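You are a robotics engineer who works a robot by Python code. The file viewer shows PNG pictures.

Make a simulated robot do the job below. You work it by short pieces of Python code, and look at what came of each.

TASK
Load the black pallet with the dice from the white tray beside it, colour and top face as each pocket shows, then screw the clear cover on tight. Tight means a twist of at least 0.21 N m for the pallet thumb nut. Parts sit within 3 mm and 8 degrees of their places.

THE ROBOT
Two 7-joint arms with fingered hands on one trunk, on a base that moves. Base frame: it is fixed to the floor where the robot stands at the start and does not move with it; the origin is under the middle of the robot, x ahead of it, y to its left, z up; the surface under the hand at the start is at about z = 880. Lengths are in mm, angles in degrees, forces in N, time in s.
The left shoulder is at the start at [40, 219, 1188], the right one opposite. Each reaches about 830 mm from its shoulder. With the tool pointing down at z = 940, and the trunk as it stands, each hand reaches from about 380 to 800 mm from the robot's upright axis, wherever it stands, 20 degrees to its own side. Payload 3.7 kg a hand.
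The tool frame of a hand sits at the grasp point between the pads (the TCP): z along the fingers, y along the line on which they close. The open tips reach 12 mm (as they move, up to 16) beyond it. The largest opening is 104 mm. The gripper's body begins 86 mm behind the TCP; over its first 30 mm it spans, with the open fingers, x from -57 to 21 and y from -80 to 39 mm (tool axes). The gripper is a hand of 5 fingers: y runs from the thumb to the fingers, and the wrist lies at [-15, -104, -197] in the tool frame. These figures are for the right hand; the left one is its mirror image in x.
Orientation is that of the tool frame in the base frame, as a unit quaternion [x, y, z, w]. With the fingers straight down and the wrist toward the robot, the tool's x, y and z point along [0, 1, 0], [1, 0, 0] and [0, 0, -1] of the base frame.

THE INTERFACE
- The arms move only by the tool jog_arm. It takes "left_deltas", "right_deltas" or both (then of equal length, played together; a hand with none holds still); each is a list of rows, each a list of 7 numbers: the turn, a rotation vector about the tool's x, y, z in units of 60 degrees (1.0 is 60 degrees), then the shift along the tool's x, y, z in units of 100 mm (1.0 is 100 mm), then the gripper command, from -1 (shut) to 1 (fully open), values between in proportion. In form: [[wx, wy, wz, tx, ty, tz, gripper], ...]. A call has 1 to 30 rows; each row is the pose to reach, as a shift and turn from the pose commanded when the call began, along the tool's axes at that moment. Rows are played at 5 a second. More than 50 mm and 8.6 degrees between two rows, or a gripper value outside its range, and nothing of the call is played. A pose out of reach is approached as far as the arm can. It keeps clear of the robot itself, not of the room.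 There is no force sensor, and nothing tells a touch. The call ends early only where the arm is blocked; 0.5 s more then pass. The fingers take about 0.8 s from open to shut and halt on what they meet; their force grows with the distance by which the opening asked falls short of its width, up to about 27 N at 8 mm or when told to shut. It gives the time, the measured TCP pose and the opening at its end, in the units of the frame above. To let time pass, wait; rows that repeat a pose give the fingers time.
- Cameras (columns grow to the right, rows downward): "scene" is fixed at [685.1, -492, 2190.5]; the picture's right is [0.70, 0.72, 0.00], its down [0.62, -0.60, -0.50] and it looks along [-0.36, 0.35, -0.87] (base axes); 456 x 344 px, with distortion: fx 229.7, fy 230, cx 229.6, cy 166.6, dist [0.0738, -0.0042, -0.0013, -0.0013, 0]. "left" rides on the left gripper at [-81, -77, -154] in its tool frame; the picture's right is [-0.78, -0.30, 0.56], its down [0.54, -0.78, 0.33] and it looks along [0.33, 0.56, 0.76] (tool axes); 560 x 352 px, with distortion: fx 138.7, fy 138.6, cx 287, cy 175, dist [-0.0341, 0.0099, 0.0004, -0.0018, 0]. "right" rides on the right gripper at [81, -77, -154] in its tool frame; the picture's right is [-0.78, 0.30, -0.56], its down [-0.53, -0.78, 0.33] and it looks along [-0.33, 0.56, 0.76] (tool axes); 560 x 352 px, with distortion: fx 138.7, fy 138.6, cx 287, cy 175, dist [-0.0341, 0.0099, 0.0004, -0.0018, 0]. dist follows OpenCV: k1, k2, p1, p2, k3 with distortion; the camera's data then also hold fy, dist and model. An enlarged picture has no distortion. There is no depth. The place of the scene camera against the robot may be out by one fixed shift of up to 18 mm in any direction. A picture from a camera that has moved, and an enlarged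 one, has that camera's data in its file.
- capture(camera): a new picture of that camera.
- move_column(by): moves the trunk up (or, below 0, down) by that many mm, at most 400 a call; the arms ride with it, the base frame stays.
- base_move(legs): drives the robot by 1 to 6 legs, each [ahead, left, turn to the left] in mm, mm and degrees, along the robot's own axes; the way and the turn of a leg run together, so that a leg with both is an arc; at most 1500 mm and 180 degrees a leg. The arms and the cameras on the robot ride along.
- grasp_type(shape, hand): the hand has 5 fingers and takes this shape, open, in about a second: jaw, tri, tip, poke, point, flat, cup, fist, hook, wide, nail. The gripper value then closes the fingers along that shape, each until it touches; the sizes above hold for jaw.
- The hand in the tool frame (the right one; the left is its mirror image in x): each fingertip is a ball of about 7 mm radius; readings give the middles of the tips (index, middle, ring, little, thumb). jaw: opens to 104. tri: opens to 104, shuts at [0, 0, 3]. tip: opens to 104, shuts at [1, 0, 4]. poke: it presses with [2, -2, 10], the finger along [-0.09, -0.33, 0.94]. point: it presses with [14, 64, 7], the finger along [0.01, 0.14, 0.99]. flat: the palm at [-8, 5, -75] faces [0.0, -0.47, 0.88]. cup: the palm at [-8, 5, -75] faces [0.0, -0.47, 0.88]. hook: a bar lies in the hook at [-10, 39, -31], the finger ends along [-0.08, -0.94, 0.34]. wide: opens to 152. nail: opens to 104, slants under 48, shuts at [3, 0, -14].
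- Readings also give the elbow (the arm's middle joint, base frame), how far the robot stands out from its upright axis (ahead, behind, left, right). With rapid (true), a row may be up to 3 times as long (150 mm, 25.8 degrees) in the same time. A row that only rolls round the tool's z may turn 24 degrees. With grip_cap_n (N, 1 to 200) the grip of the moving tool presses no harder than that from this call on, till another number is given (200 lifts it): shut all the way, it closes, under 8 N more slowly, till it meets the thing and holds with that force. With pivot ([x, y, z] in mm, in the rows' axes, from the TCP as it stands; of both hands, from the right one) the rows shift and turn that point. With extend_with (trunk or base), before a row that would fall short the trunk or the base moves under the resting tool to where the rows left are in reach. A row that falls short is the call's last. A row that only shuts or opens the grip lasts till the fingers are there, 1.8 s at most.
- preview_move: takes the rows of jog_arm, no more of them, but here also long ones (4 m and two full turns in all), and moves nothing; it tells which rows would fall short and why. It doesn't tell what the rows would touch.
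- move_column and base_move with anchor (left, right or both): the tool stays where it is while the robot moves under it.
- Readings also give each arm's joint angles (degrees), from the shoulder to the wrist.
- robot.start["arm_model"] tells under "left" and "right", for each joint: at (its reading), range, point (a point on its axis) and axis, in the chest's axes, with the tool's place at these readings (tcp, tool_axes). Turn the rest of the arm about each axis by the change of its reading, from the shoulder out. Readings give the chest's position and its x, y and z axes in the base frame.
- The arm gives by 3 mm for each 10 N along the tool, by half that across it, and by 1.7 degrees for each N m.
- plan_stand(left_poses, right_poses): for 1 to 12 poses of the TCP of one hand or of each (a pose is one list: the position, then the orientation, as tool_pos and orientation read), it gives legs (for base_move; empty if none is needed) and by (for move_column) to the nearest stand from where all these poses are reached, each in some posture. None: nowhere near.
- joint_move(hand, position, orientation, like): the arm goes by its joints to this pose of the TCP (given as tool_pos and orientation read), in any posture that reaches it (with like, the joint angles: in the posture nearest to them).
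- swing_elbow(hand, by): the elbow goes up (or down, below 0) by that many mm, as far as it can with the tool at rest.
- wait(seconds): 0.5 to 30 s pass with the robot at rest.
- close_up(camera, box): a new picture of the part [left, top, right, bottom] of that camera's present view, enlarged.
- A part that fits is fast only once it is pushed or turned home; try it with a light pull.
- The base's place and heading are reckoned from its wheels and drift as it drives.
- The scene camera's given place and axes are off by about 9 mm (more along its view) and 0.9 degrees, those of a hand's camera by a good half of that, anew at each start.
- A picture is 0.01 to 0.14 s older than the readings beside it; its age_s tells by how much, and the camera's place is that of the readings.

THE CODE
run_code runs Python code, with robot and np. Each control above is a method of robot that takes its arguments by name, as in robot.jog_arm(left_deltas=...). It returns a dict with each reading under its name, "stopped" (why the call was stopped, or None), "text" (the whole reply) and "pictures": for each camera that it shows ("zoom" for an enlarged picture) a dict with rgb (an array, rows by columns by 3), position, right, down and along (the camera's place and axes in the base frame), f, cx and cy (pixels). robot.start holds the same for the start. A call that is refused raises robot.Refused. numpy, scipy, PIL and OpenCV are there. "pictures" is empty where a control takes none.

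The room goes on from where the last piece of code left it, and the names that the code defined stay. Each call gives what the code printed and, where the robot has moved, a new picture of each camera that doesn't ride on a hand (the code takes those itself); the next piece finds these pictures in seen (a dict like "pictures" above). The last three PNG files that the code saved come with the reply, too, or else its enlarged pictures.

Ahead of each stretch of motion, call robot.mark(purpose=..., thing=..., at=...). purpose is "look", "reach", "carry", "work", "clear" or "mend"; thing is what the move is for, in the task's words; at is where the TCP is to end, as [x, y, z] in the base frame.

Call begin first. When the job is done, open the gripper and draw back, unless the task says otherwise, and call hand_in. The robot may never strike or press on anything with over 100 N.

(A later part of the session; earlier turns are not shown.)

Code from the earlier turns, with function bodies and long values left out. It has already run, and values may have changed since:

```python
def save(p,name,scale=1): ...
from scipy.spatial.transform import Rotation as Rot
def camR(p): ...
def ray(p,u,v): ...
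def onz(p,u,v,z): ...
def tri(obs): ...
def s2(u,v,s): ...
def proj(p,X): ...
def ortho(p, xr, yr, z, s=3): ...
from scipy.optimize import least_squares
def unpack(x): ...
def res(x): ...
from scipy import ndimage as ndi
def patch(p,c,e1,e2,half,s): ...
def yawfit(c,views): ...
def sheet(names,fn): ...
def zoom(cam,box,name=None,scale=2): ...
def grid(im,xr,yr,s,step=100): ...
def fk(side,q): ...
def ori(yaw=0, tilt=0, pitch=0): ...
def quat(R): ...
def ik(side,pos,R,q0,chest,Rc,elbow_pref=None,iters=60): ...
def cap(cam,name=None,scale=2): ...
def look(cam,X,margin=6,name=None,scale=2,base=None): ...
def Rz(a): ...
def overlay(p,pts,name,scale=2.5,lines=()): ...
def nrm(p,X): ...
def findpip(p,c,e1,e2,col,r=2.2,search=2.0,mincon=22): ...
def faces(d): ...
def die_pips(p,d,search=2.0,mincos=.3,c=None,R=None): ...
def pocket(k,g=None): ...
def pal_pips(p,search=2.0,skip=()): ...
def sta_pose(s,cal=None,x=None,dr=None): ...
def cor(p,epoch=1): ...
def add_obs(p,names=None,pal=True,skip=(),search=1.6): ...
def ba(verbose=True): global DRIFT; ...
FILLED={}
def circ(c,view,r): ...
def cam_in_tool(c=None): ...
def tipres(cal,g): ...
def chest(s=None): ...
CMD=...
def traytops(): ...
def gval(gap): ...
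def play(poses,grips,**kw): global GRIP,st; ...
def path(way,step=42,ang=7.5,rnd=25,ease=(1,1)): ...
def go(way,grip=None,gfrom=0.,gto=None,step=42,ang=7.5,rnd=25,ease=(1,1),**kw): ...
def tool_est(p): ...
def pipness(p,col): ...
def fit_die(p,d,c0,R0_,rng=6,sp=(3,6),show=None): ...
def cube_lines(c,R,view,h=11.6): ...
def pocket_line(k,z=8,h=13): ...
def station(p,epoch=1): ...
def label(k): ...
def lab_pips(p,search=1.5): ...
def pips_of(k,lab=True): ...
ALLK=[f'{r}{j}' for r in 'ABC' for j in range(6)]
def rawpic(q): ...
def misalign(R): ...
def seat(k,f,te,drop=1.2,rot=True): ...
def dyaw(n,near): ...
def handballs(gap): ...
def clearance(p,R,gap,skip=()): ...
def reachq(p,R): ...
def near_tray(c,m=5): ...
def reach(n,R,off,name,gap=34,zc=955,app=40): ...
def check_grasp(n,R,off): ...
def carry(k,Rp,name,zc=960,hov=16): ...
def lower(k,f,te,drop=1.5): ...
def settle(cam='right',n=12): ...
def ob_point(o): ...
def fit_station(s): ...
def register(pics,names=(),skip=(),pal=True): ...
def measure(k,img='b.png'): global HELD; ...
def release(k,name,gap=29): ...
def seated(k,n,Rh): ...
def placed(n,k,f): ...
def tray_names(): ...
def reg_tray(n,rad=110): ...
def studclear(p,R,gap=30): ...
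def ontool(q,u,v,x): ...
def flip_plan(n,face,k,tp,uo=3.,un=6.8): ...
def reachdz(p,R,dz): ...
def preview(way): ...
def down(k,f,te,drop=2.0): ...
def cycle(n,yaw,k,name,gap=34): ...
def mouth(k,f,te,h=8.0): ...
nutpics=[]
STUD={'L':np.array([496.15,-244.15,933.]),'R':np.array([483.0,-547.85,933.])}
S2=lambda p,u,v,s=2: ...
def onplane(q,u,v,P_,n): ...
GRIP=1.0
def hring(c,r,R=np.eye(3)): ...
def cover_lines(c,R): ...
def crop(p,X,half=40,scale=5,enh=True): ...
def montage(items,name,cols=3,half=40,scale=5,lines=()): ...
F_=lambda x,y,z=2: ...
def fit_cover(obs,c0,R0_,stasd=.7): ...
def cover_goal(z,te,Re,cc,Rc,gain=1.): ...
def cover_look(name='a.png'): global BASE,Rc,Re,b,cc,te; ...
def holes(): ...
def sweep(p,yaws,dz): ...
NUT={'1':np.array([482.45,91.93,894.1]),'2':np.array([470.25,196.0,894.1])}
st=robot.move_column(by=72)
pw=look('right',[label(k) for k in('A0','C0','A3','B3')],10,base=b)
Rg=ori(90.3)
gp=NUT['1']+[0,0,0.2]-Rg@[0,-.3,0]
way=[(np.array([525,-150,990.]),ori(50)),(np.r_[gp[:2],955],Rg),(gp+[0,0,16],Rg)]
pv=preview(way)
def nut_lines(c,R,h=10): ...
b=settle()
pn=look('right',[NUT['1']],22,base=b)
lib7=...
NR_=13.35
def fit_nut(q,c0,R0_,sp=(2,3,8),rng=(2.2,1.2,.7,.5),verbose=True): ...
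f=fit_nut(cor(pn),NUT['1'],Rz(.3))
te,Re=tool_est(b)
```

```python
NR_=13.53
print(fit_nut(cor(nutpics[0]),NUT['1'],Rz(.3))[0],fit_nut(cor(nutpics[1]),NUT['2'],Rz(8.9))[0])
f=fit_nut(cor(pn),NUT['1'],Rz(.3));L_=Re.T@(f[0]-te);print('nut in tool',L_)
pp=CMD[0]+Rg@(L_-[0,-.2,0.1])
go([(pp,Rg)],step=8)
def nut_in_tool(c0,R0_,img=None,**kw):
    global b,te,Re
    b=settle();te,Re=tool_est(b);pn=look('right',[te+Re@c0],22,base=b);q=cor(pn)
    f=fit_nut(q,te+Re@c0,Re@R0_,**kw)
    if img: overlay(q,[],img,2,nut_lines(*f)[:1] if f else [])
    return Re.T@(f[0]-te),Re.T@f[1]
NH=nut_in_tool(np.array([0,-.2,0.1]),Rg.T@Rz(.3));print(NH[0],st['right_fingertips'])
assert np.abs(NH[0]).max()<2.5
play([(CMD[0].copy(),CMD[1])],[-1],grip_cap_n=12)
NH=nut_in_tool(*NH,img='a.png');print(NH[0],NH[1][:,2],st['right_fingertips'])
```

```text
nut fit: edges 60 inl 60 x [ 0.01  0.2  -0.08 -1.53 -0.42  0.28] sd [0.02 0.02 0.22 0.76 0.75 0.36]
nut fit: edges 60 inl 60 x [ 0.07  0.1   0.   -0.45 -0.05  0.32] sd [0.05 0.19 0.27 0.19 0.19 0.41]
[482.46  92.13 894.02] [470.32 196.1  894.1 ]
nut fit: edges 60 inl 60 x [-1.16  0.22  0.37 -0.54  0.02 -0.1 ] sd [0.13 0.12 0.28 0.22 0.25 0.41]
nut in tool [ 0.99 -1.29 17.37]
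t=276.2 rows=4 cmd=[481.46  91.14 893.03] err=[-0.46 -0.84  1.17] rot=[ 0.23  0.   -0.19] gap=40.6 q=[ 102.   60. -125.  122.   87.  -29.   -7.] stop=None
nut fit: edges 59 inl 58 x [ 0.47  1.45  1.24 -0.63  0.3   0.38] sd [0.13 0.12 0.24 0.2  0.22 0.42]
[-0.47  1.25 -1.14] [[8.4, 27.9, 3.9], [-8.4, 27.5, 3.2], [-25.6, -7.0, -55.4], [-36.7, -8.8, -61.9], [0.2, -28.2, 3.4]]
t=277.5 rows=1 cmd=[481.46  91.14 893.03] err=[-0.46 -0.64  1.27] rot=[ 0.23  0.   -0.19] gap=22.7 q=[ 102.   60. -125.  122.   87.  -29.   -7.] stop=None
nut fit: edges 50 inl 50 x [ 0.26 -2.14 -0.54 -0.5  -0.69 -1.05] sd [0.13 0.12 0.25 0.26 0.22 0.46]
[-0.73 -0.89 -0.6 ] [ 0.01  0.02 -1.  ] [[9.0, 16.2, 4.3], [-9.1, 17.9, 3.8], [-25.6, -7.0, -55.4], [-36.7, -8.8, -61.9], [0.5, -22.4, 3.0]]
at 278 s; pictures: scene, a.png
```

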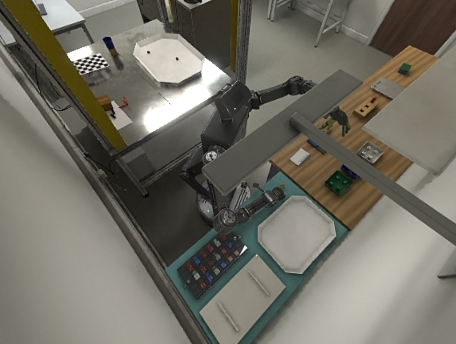

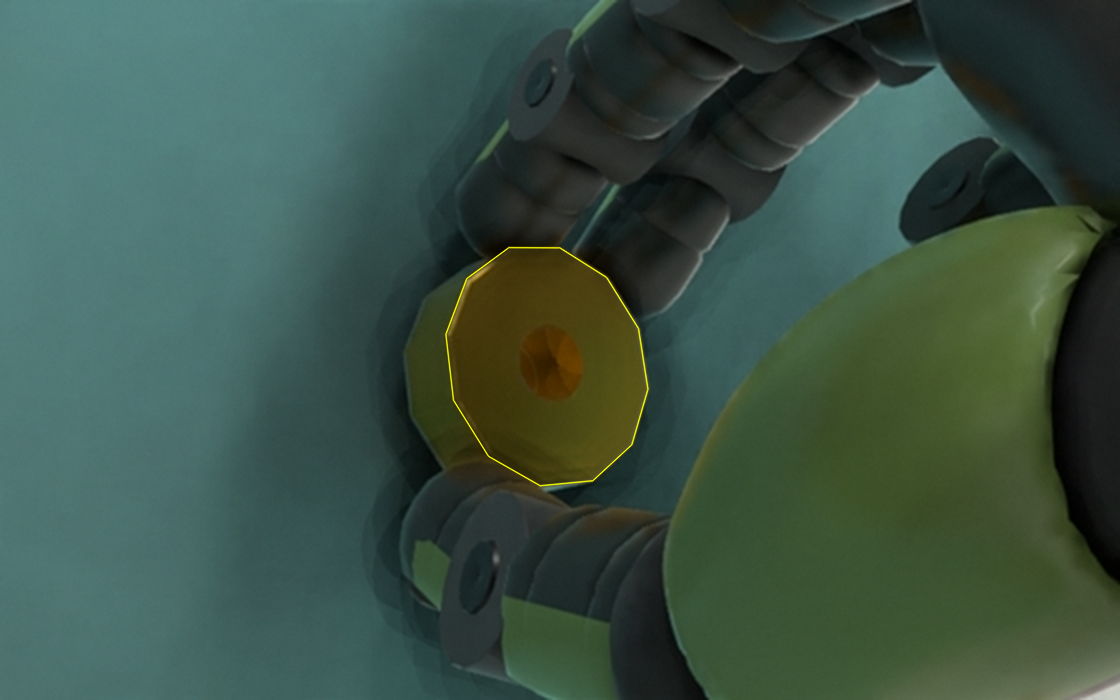

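```python
Rp=ori(130);tgt=STUD['L']+[0,0,14]-Rp@NH[0]
way=[(np.r_[CMD[0][:2],965],CMD[1]),(np.r_[tgt[:2],968],Rp),(tgt+[0,0,6],Rp)];pv=preview(way);print(pv)
assert 'every row' in pv[1]
robot.mark(purpose='carry',thing='first thumb nut',at=tgt.tolist())
go(way);print(st['right_elbow'],st['right_fingertips'])
def reg_pallet(rad=150):
    b=settle();bb=cor(b);X=np.array([label(j) for j in ALLK]+[pocket(j)+[0,0,24] for j in ALLK])
    uv=proj(bb,X);dep=(X-bb['position'])@bb['along']/np.linalg.norm(X-bb['position'],axis=1)
    ok=(dep>.55)&(np.linalg.norm(uv-[285,205],axis=1)<rad)&(uv[:,1]<345)
    pw=look('right',X[ok],10,base=b);r=register([pw],list(FILLED.values()));return r,station(pw)['x']
print(reg_pallet());NH=nut_in_tool(*NH,img='a.png');save(b,'b.png',2)
def nut_state(k):
    c=te+Re@NH[0];R=Re@NH[1];bot=c-14*R[:,2]
    print('tool-cmd',te-CMD[0],'in tool',NH[0],'| top',c[2].round(2),'bottom-stud',bot-STUD[k],'top xy',(c-STUD[k])[:2],'axis',np.degrees(R[:2,2]),'yaw',np.degrees(np.arctan2(R[1,0],R[0,0])).round(1))
    return c,R
nut_state('L')
```

```text
(12, 'every row is in reach\nright fingertips at the last pose, as now bent (base frame): [[477.0, -238.0, 949.0], [489.0, -224.0, 949.0], [518.0, -233.0, 1008.0], [527.0, -228.0, 1015.0], [508.0, -261.0, 950.0]]')
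t=280.4 rows=12 cmd=[ 495.02 -243.94  952.4 ] err=[-1.92 -0.46 -1.5 ] rot=[ 0.28  0.23 -0.23] gap=19.6 q=[ 112.  100. -115.   97.  122.  -98. -106.] stop=None
[292.6, -411.3, 1166.0] [[9.5, 15.3, 4.2], [-8.6, 17.2, 4.6], [-26.4, -4.5, -65.2], [-36.9, -4.4, -70.8], [-0.4, -19.7, 3.5]]
((65, 0.49), array([ 0.05,  0.02,  0.01,  1.21, -0.54, -1.83]))
nut fit: edges 41 inl 38 x [-0.01  1.82 -0.85 -1.03  1.07  0.8 ] sd [0.04 0.23 0.32 0.24 0.27 0.52]
tool-cmd [-1.7  -0.68 -1.11] in tool [-1.89  0.5   0.26] | top 951.03 bottom-stud [-1.8   0.83  4.03] top xy [-1.71  1.14] axis [0.4  1.24] yaw 40.0
at 280 s; pictures: scene, a.png, b.png
```

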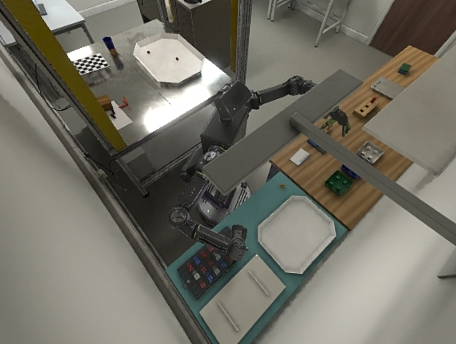

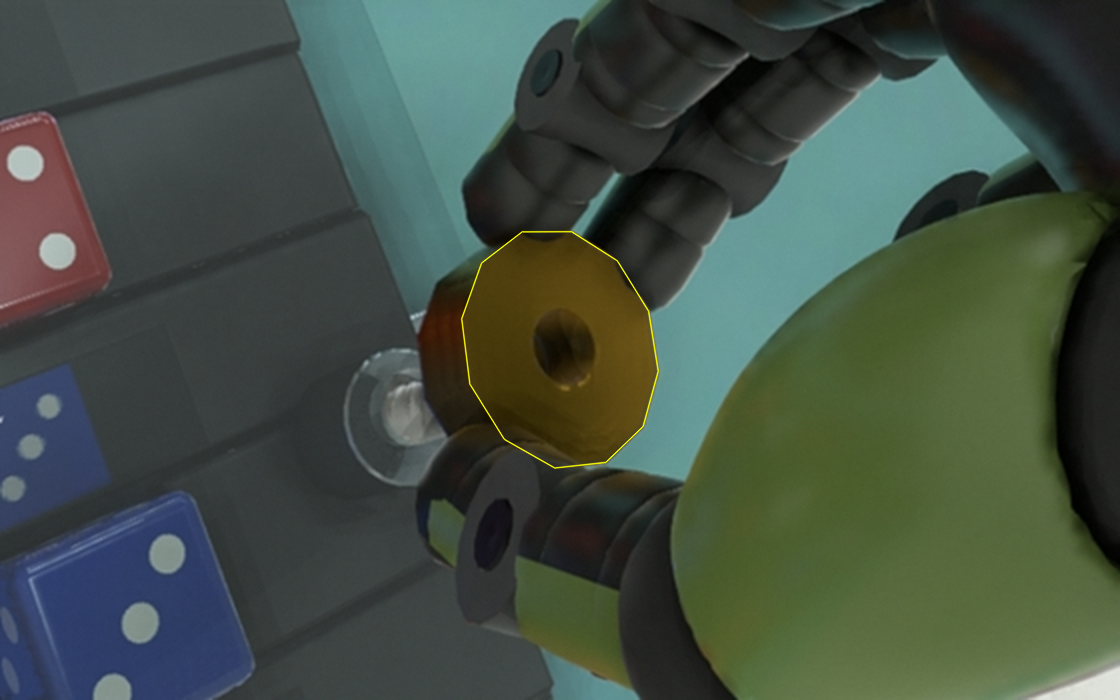

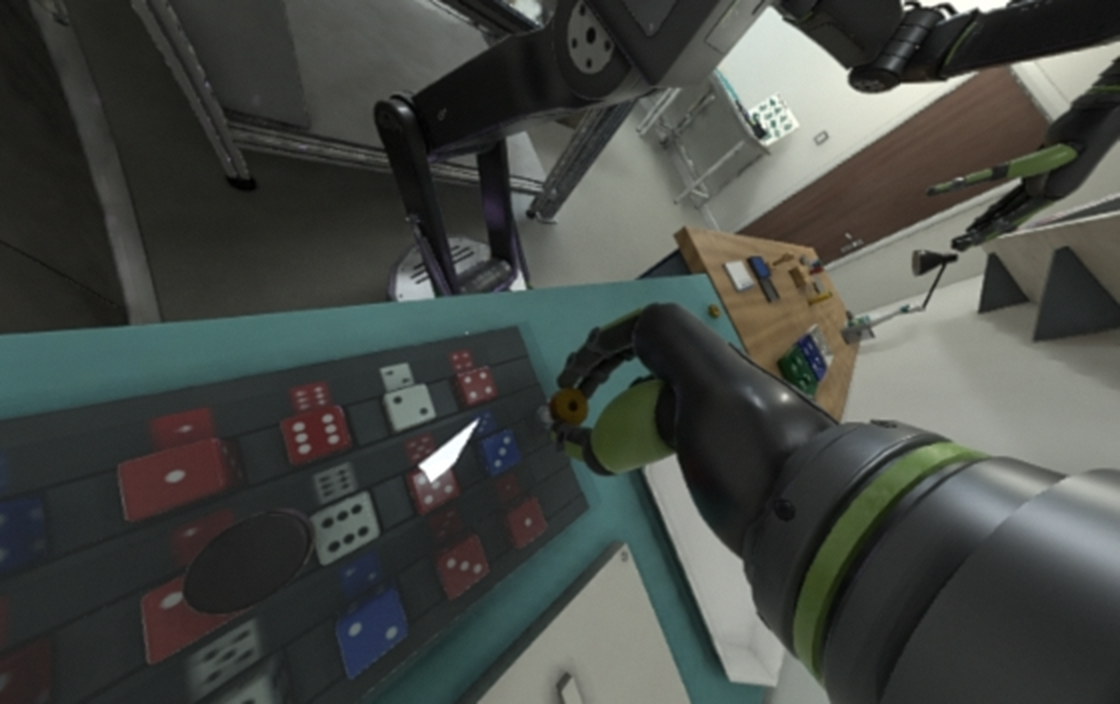

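```python
def nut_goal(k,h,gain=1.,level=True):
    c=te+Re@NH[0];R=Re@NH[1];bot=c-14*R[:,2]
    rv=np.cross(R[:,2],[0,0,1.]);Rm=Rot.from_rotvec(rv*.7 if level and np.degrees(np.linalg.norm(rv))>1 else rv*0).as_matrix()
    newt=STUD[k]+[0,0,h]-Rm@(bot-te)
    return CMD[0]+(newt-te)+(1-gain)*(te-CMD[0])*[1,1,0],Rm@CMD[1]
pp,Rp=nut_goal('L',1.3,.8)
go([(pp,Rp)],step=2.5)
print(reg_pallet());NH=nut_in_tool(*NH,img='a.png');nut_state('L')
look('scene',[STUD['L']],3,name='b.png',scale=2.5)
```

```text
t=281.2 rows=2 cmd=[ 496.41 -245.12  949.64] err=[-1.01  0.22 -1.54] rot=[ 0.15  0.16 -0.12] gap=19.6 q=[ 111.  100. -115.   96.  122.  -97. -107.] stop=None
((64, 0.42), array([-0.09, -0.04,  0.02,  0.34, -0.99,  0.34]))
nut fit: edges 44 inl 40 x [ 0.    0.   -0.03 -0.06 -0.12  0.15] sd [0.04 0.22 0.3  0.23 0.26 0.52]
tool-cmd [-0.68 -0.53 -0.57] in tool [-1.89  0.5   0.29] | top 948.81 bottom-stud [ 0.74 -0.06  1.81] top xy [0.72 0.1 ] axis [-0.12  0.66] yaw 40.3
at 281 s; pictures: scene, a.png, b.png
```

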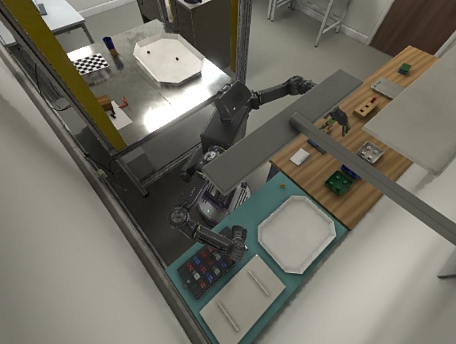

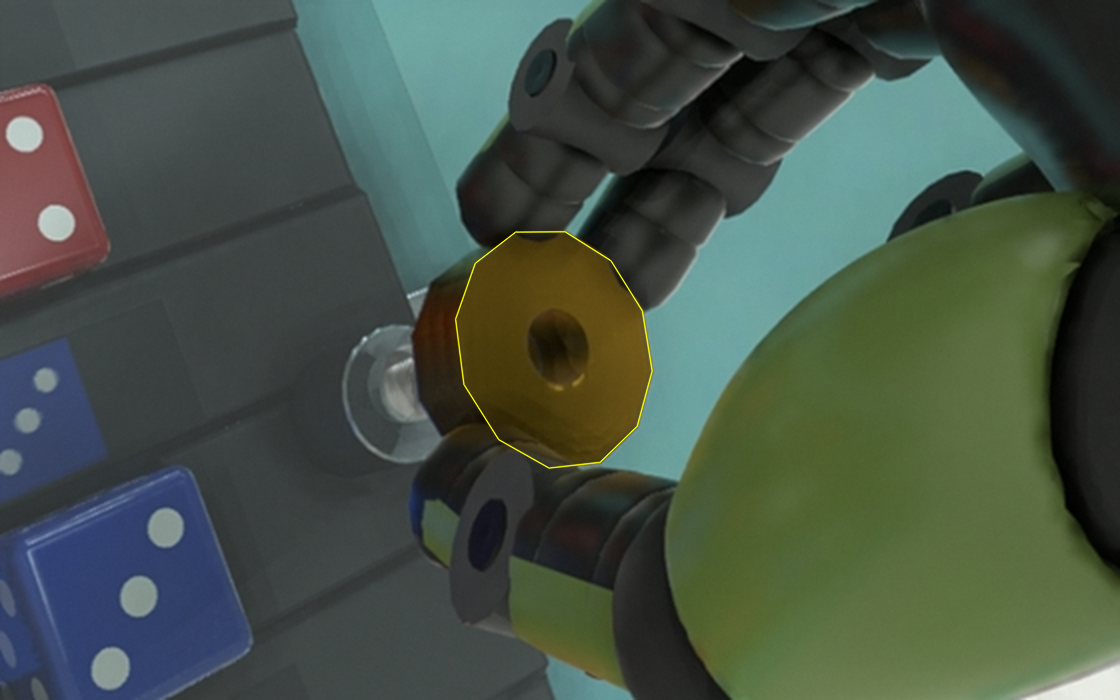

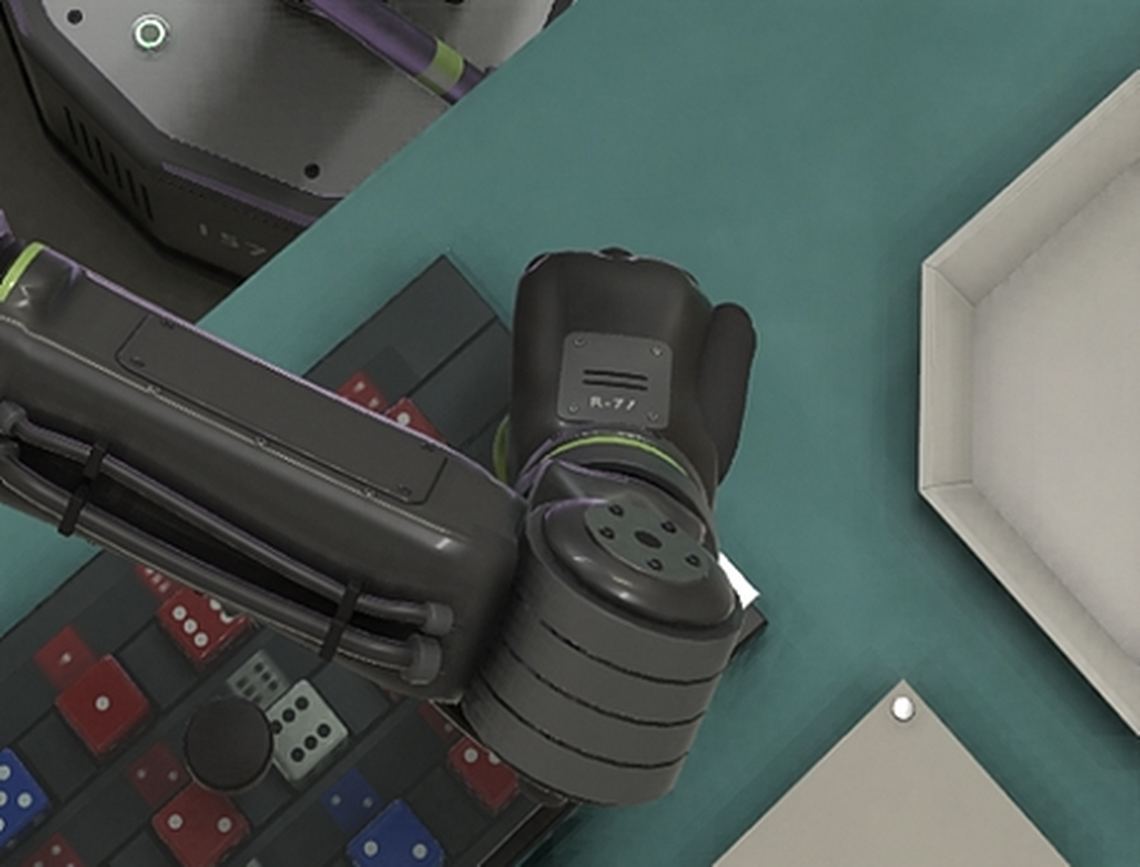

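```python
pp=CMD[0]+[-.6,.05,-4.3]
go([(CMD[0]+[-.6,.05,-.8],CMD[1]),(pp,CMD[1])],step=2,rnd=0,ease=(0,0))
print(reg_pallet());NH=nut_in_tool(*NH,img='a.png');nut_state('L');print(st['right_fingertips'])
```

```text
t=282.1 rows=3 cmd=[ 495.81 -245.07  945.34] err=[-1.91 -0.43  1.36] rot=[ 0.15  0.16 -0.12] gap=19.6 q=[ 111.  100. -115.   96.  122.  -97. -107.] stop=None
((64, 0.46), array([ 0.03,  0.03,  0.06,  0.72, -1.43, -0.29]))
nut fit: edges 43 inl 40 x [-0.01 -0.25  0.39  0.28 -0.45  0.14] sd [0.04 0.23 0.31 0.23 0.27 0.51]
tool-cmd [-0.69 -1.23  1.28] in tool [-1.73  0.32 -0.11] | top 946.75 bottom-stud [ 0.25 -0.88 -0.24] top xy [ 0.1 -0.8] axis [-0.59  0.33] yaw 40.4
[[9.5, 15.3, 4.2], [-8.6, 17.2, 4.6], [-26.4, -4.5, -65.2], [-36.9, -4.4, -70.8], [-0.4, -19.7, 3.5]]
at 282 s; pictures: scene, a.png
```

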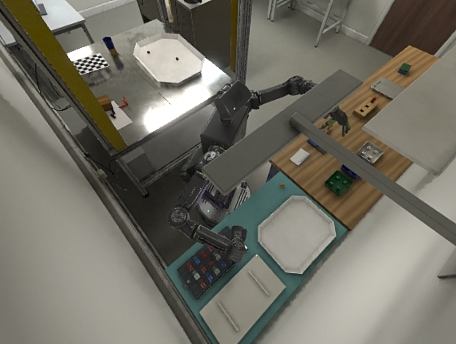

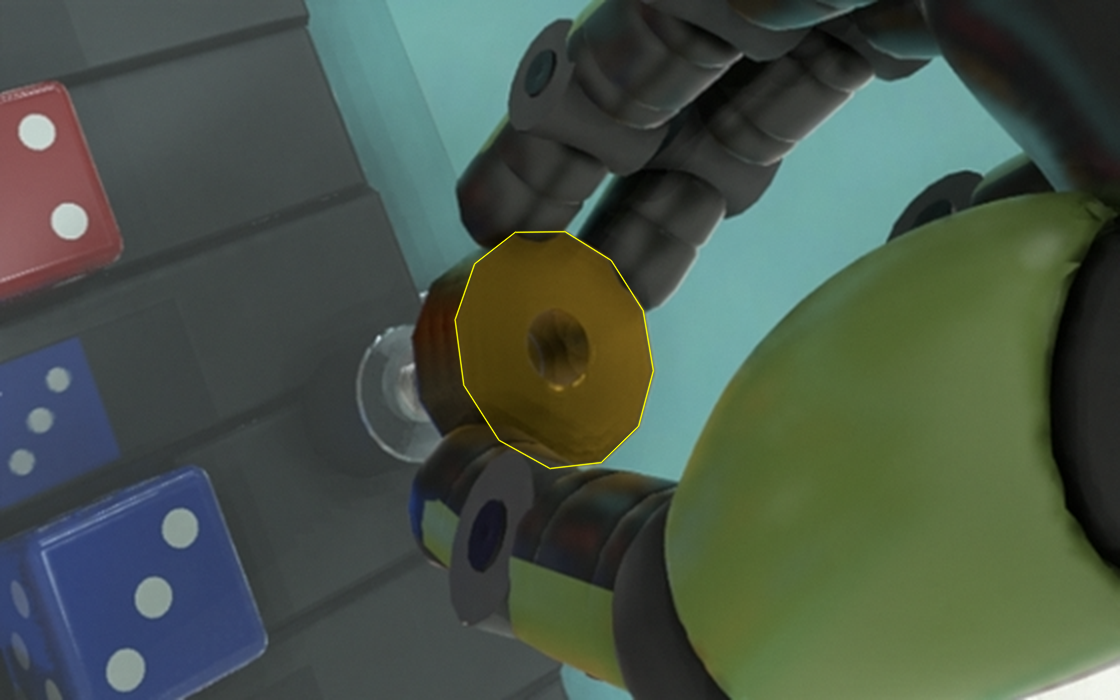

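```python
def yaw_of(R): return np.degrees(np.arctan2(R[1,1],R[0,1]))
def turn_rows(ang,axis_xy,dz=0.,step=12.,shift=(0,0)):
    n=int(np.ceil(abs(ang)/step))+1;w=np.ones(n);w[0]=.55;w[-1]=.45;u=np.cumsum(w)/w.sum()
    c=np.r_[axis_xy,0];return [(c+Rz(ang*x)@(CMD[0]-c)+[shift[0]*x,shift[1]*x,dz*x],Rz(ang*x)@CMD[1]) for x in u]
robot.mark(purpose='work',thing='first thumb nut',at=CMD[0].tolist())
p1=CMD[0]+[-.2,.9,0];ax=(p1+CMD[1]@NH[0])[:2];print(ax-STUD['L'][:2])
c=np.r_[ax,0];rows=[(p1,CMD[1])]+[(c+Rz(a)@(p1-c),Rz(a)@CMD[1]) for a in(-4,-12,-20,-28,-36,-40)]
play(rows,[-1]*len(rows))
print(reg_pallet());NH=nut_in_tool(*NH,img='a.png');nut_state('L');print(st['right_fingertips'])
```

```text
[0.59 1.33]
t=284.6 rows=7 cmd=[ 495.01 -243.13  945.34] err=[-1.21 -0.17  1.56] rot=[-0.03 -0.03  0.11] gap=19.9 q=[ 112.  114. -111.  107.  117.  -79.  -75.] stop=None
((65, 0.43), array([ 0.14, -0.01,  0.03,  0.78, -0.15,  0.07]))
nut fit: edges 47 inl 41 x [ 0.08 -0.35  0.45 -0.22 -0.52  0.64] sd [0.17 0.15 0.31 0.23 0.27 0.5 ]
tool-cmd [-0.83 -0.53  0.99] in tool [-1.81 -0.02 -0.56] | top 946.91 bottom-stud [ 0.02  0.19 -0.09] top xy [-0.17  0.47] axis [-0.78  1.12] yaw 1.3
[[9.5, 15.3, 4.2], [-8.6, 17.2, 4.6], [-24.8, -4.4, -65.6], [-36.9, -4.4, -70.8], [-1.5, -19.2, 3.5]]
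at 285 s; pictures: scene, a.png
```

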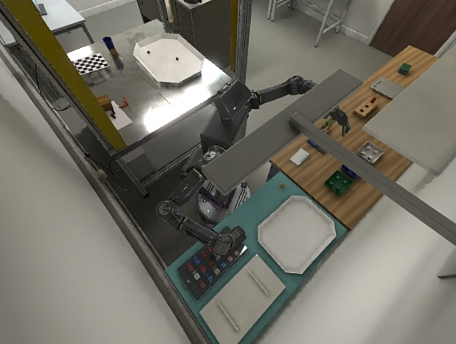

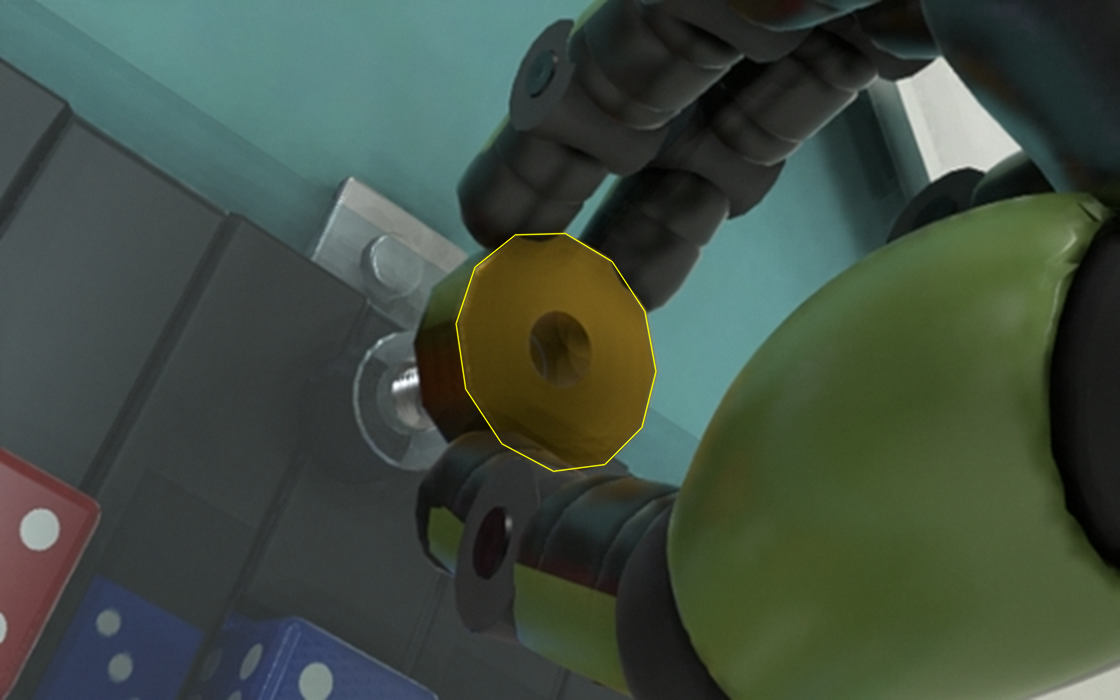

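```python
def roll_rows(ang,ax,dz=0.,step=8.4):
    n=int(np.ceil(abs(ang)/step))+1;w=np.ones(n);w[0]=.6;w[-1]=.5;u=np.cumsum(w)/w.sum()
    c=np.r_[ax[:2],0];return [(c+Rz(ang*x)@(CMD[0]-c)+[0,0,dz*x],Rz(ang*x)@CMD[1]) for x in u]
def prev_rows(rows):
    p0,R0_=CMD
    return robot.preview_move(right_deltas=[[float(v) for v in np.r_[np.degrees(Rot.from_matrix(R0_.T@Rr).as_rotvec())/60,R0_.T@(p-p0)/100,GRIP]] for p,Rr in rows])['text']
ax=STUD['L'][:2]+[.6,.6]
rows=roll_rows(-150,ax,-.5);pv=prev_rows(rows);print(pv)
assert 'every row' in pv
play(rows,[-1]*len(rows));print(st['right_elbow'])
print(reg_pallet());NH=nut_in_tool(*NH,img='a.png');nut_state('L');print(st['right_fingertips'])
save(b,'b.png',2)
```

```text
every row is in reach
right fingertips at the last pose, as now bent (base frame): [[513.0, -252.0, 941.0], [498.0, -262.0, 942.0], [474.0, -251.0, 1011.0], [463.0, -256.0, 1016.0], [487.0, -227.0, 942.0]]
t=288.8 rows=19 cmd=[ 498.47 -243.04  944.84] err=[-1.17  1.34  0.16] rot=[ 0.06 -0.27 -0.09] gap=21.6 q=[ 109.  101. -118.  140.   49. -107.  120.] stop=None
[287.3, -412.4, 1166.0]
((43, 0.26), array([-0.05, -0.06,  0.16,  1.83,  1.02,  0.14]))
nut fit: edges 43 inl 40 x [-0.19  0.42 -0.11 -2.11  0.06 -1.28] sd [0.07 0.19 0.28 0.29 0.28 0.48]
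tool-cmd [-0.19  0.37 -0.59] in tool [-1.76 -0.48 -0.45] | top 944.72 bottom-stud [ 0.09  0.67 -2.28] top xy [0.37 1.01] axis [1.15 1.4 ] yaw -150.0
[[7.6, 14.6, 2.9], [-8.8, 16.8, 3.5], [-24.8, -4.4, -65.6], [-36.9, -4.4, -70.8], [0.3, -18.7, 2.9]]
at 289 s; pictures: scene, a.png, b.png
```

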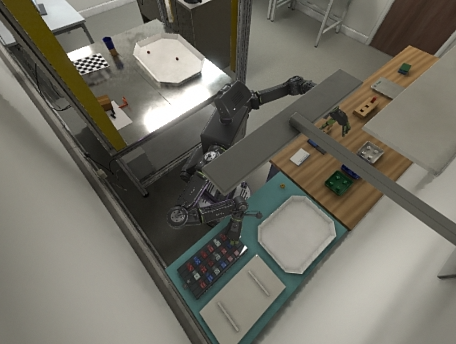

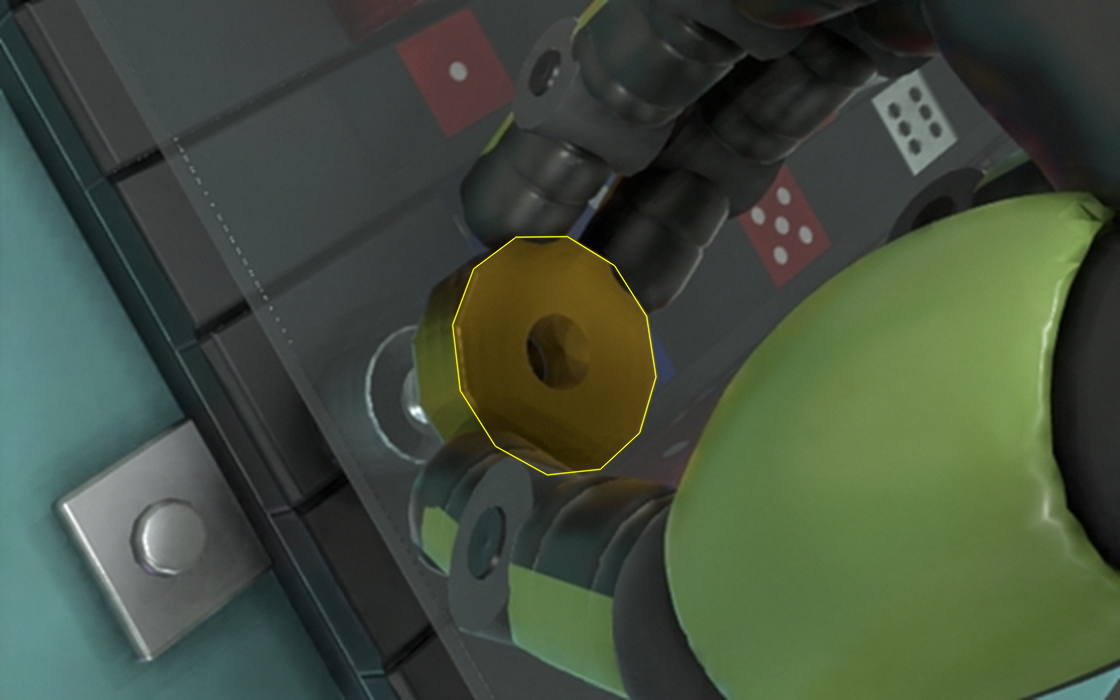

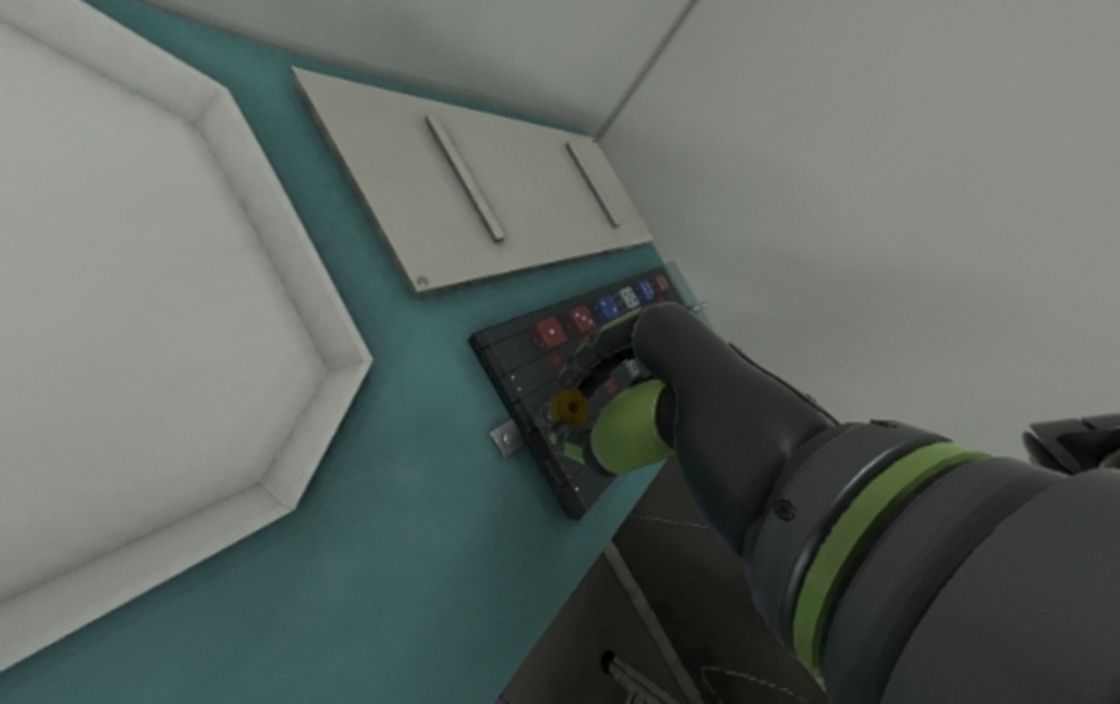

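```python
pp=CMD[0]+[-.2,-.5,-2.5]
go([(pp,CMD[1])],step=2)
print(reg_pallet());NH=nut_in_tool(*NH,img='a.png');nut_state('L');print(st['right_fingertips'])
sL=look('scene',[STUD['L']],3,name='b.png',scale=2.5)
```

```text
t=289.3 rows=2 cmd=[ 498.27 -243.54  942.34] err=[-1.47  1.24  0.56] rot=[-0.06  0.17  0.13] gap=21.6 q=[ 109.  100. -118.  140.   49. -107.  120.] stop=None
((43, 0.23), array([-0.01,  0.04, -0.01,  0.37,  0.87, -1.23]))
nut fit: edges 44 inl 41 x [ 0.12  0.12  0.2   0.41 -0.46 -0.3 ] sd [0.07 0.21 0.29 0.28 0.27 0.5 ]
tool-cmd [-0.76  0.48  0.57] in tool [-1.61 -0.52 -0.66] | top 943.58 bottom-stud [-0.52  0.46 -3.41] top xy [-0.28  0.75] axis [0.97 1.16] yaw -150.6
[[7.6, 14.6, 2.9], [-8.8, 16.8, 3.5], [-24.8, -4.4, -65.6], [-36.9, -4.4, -70.8], [0.3, -18.7, 2.9]]
at 289 s; pictures: scene, a.png, b.png
```

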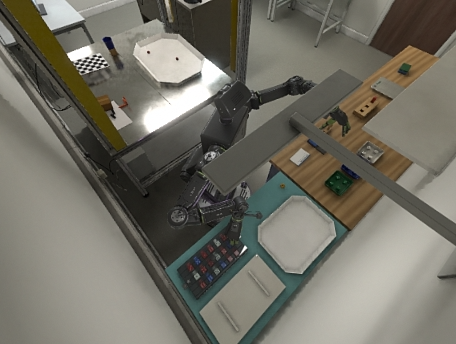

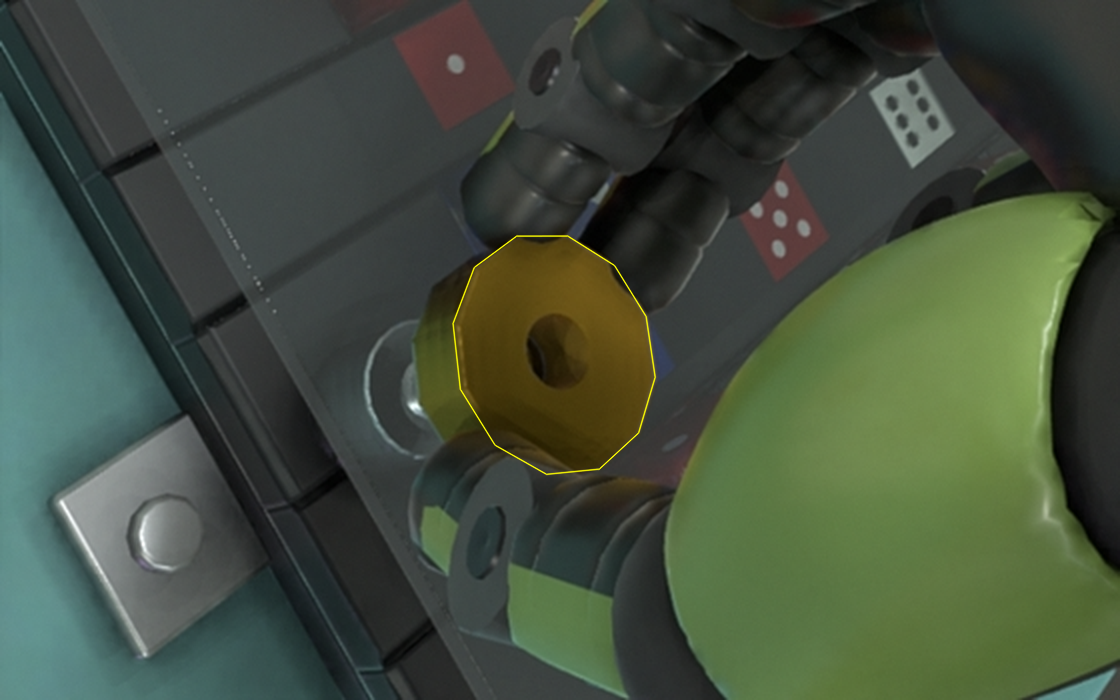

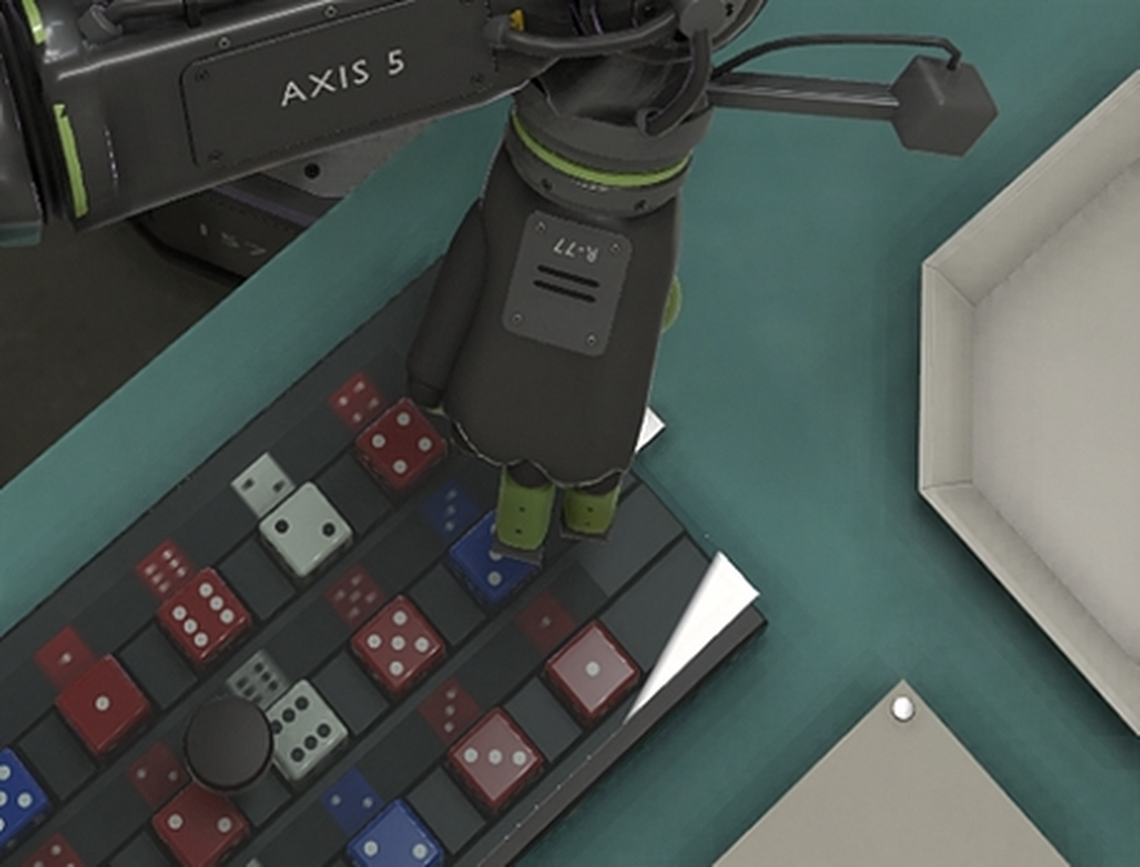

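```python
pp=CMD[0]+[.3,-.3,-2.5]
go([(pp,CMD[1])],step=2)
print(reg_pallet());NH=nut_in_tool(*NH,img='a.png');nut_state('L');print(st['right_fingertips'])
```

```text
t=290.2 rows=2 cmd=[ 498.57 -243.84  939.84] err=[-2.17  1.24 -0.64] rot=[-0.06  0.17  0.13] gap=21.5 q=[ 108.  100. -119.  139.   48. -107.  121.] stop=None
((41, 0.25), array([ 0.03, -0.01, -0.01,  1.05, -0.86, -0.32]))
nut fit: edges 46 inl 41 x [-0.31 -0.08  0.08  0.1   0.01  1.16] sd [0.07 0.21 0.3  0.27 0.26 0.51]
tool-cmd [-0.31  0.71  0.51] in tool [-1.92 -0.6  -0.73] | top 941.1 bottom-stud [-0.09  0.33 -5.9 ] top xy [0.15 0.59] axis [0.96 1.09] yaw -149.4
[[7.6, 14.6, 2.9], [-8.8, 16.8, 3.5], [-24.8, -4.4, -65.6], [-36.9, -4.4, -70.8], [-1.5, -19.4, 2.7]]
at 290 s; pictures: scene, a.png
```

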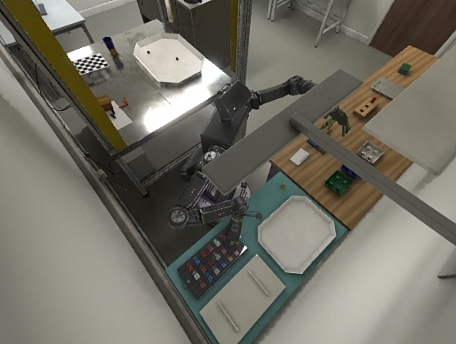

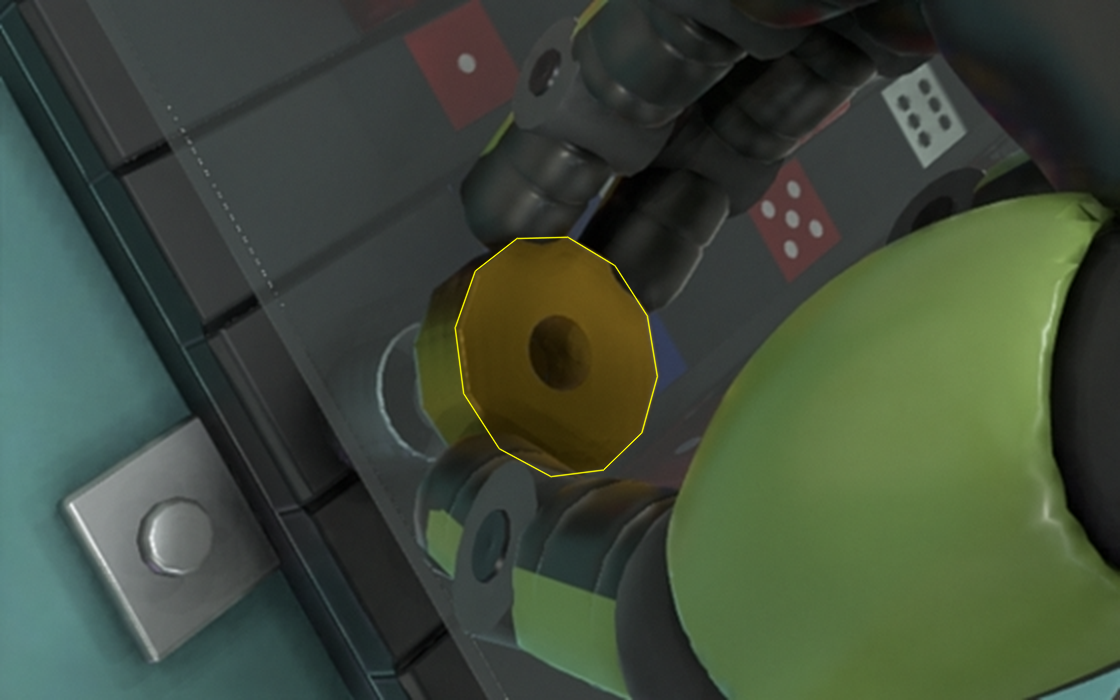

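```python
for dz in(-5,-3.5,-2.5):
    z0=(te+Re@NH[0])[2]
    go([(CMD[0]+[0,-.1,dz],CMD[1])],step=3)
    reg_pallet();NH=nut_in_tool(*NH,img='a.png',verbose=False);c,R=nut_state('L')
    if te[2]-CMD[0][2]>1.8: break
```

```text
t=291.0 rows=2 cmd=[ 498.57 -243.94  934.84] err=[-1.47  0.84 -0.04] rot=[-0.03  0.06  0.13] gap=21.6 q=[ 105.  100. -117.  139.   48. -105.  122.] stop=None
tool-cmd [-0.5   0.29  0.66] in tool [-1.88 -0.63 -0.89] | top 936.41 bottom-stud [  0.03   0.06 -10.59] top xy [-0.01  0.11] axis [-0.17  0.2 ] yaw -149.2
t=291.9 rows=2 cmd=[ 498.57 -244.04  931.34] err=[-1.07  0.04  2.86] rot=[-0.14  0.03  0.13] gap=20.1 q=[ 104.  100. -117.  139.   48. -105.  122.] stop=None
tool-cmd [-0.72  0.38  3.24] in tool [-1.84 -0.36 -1.55] | top 936.15 bottom-stud [ -0.06  -0.11 -10.85] top xy [-0.07 -0.09] axis [-0.04  0.1 ] yaw -149.3
at 292 s; pictures: scene, a.png
```

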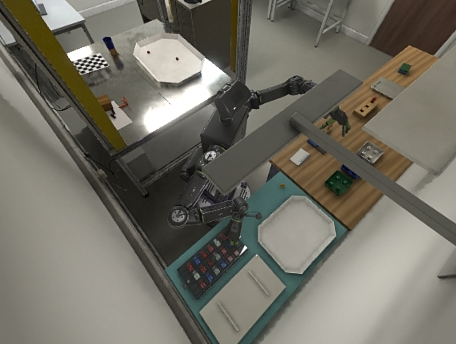

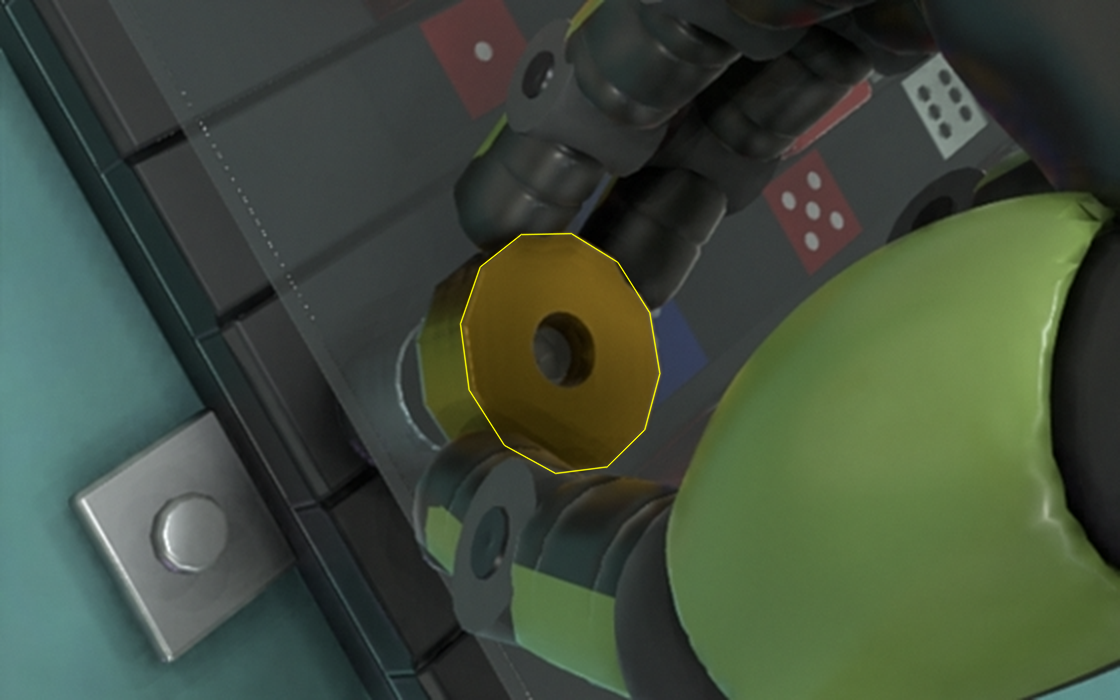

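```python
def pure_roll(p,R,ang,step=16.):
    n=int(np.ceil(abs(ang)/step))+1;w=np.ones(n);w[0]=.55;w[-1]=.45;u=np.cumsum(w)/w.sum()
    return [(p.copy(),R@Rot.from_rotvec([0,0,-np.radians(ang*x)]).as_matrix()) for x in u]
def wind_back(k,yaw_to,top,xy,gap=39,step=16.):
    p=np.r_[xy,top];y0=yaw_of(CMD[1]);R1=ori(y0+5)
    rows=[(CMD[0].copy(),CMD[1]),(p,R1)]+pure_roll(p,R1,yaw_to-y0-5,step)
    play(rows,[gval(gap)]*len(rows))
NW=dict(c=te+Re@NH[0],R=Re@NH[1])
def nut_world(k,turned=0.,dz=0.,img='a.png'):
    global NH,NW,b,te,Re
    m=reg_pallet();b=settle();te,Re=tool_est(b)
    c0=np.r_[STUD[k][:2],NW['c'][2]+dz];y=np.degrees(np.arctan2(NW['R'][1,0],NW['R'][0,0]))+turned
    pn=look('right',[c0],22,base=b);q=cor(pn);best=None
    for dy in(0,-10,10):
        f=fit_nut(q,c0,Rz(y+dy),sp=(1.5,.5,8),verbose=False)
        if f is None: continue
        g=ndi.gaussian_filter(q['rgb'].astype(float),(.8,.8,0));g=g[...,0]-g[...,2];sc=0
        for kk in range(12):
            a=np.radians(30*kk);n=np.array([np.cos(a),np.sin(a),0]);t=np.array([-n[1],n[0],0])
            for u in(-3,-1.5,0,1.5,3):
                v=ndi.map_coordinates(g,proj(q,f[0]+np.array([(NR_-.15)*n+u*t,(NR_+.15)*n+u*t])@f[1].T-[0,0,.25])[:,::-1].T,order=1);sc+=v[0]-v[1]
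        if best is None or sc>best[0]+5: best=(sc,f)
    f=best[1];NW=dict(c=f[0],R=f[1]);NH=(Re.T@(f[0]-te),Re.T@f[1]);y2=np.degrees(np.arctan2(f[1][1,0],f[1][0,0]))
    lag=(y2-y+15)%30-15
    if img: overlay(q,[],img,2,nut_lines(*f)[:1])
    print(f'  marks {m[0]} hand yaw {yaw_of(CMD[1]):.1f} tool-cmd {te-CMD[0]} dyaw {(yaw_of(Re)-yaw_of(CMD[1])+180)%360-180:.2f} | nut top {f[0][2]:.2f} xy {(f[0]-STUD[k])[:2]} in tool {NH[0]} lag(mod30) {lag:.1f}')
    return lag
XY=STUD['L'][:2]+[.7,.1]
wind_back('L',135,935.8,XY)
nut_world('L');print(st['right_fingertips'],st['right_elbow'])
```

```text
t=296.3 rows=15 cmd=[ 496.85 -244.05  935.8 ] err=[-2.05  1.15  0.3 ] rot=[ 0.02  0.26 -0.18] gap=40.0 q=[  94.   96. -103.   96.  123.  -95. -112.] stop=None
  marks (59, 0.57) hand yaw 135.0 tool-cmd [-1.12 -0.35  1.02] dyaw 0.02 | nut top 936.13 xy [0.22 0.22] in tool [-0.79 -0.13  0.68] lag(mod30) 0.1
[[9.1, 27.1, 3.7], [-8.2, 26.2, 3.3], [-25.3, -6.9, -55.5], [-35.7, -9.2, -61.1], [0.3, -28.3, 3.2]] [305.6, -404.5, 1182.0]
at 296 s; pictures: scene, a.png
```

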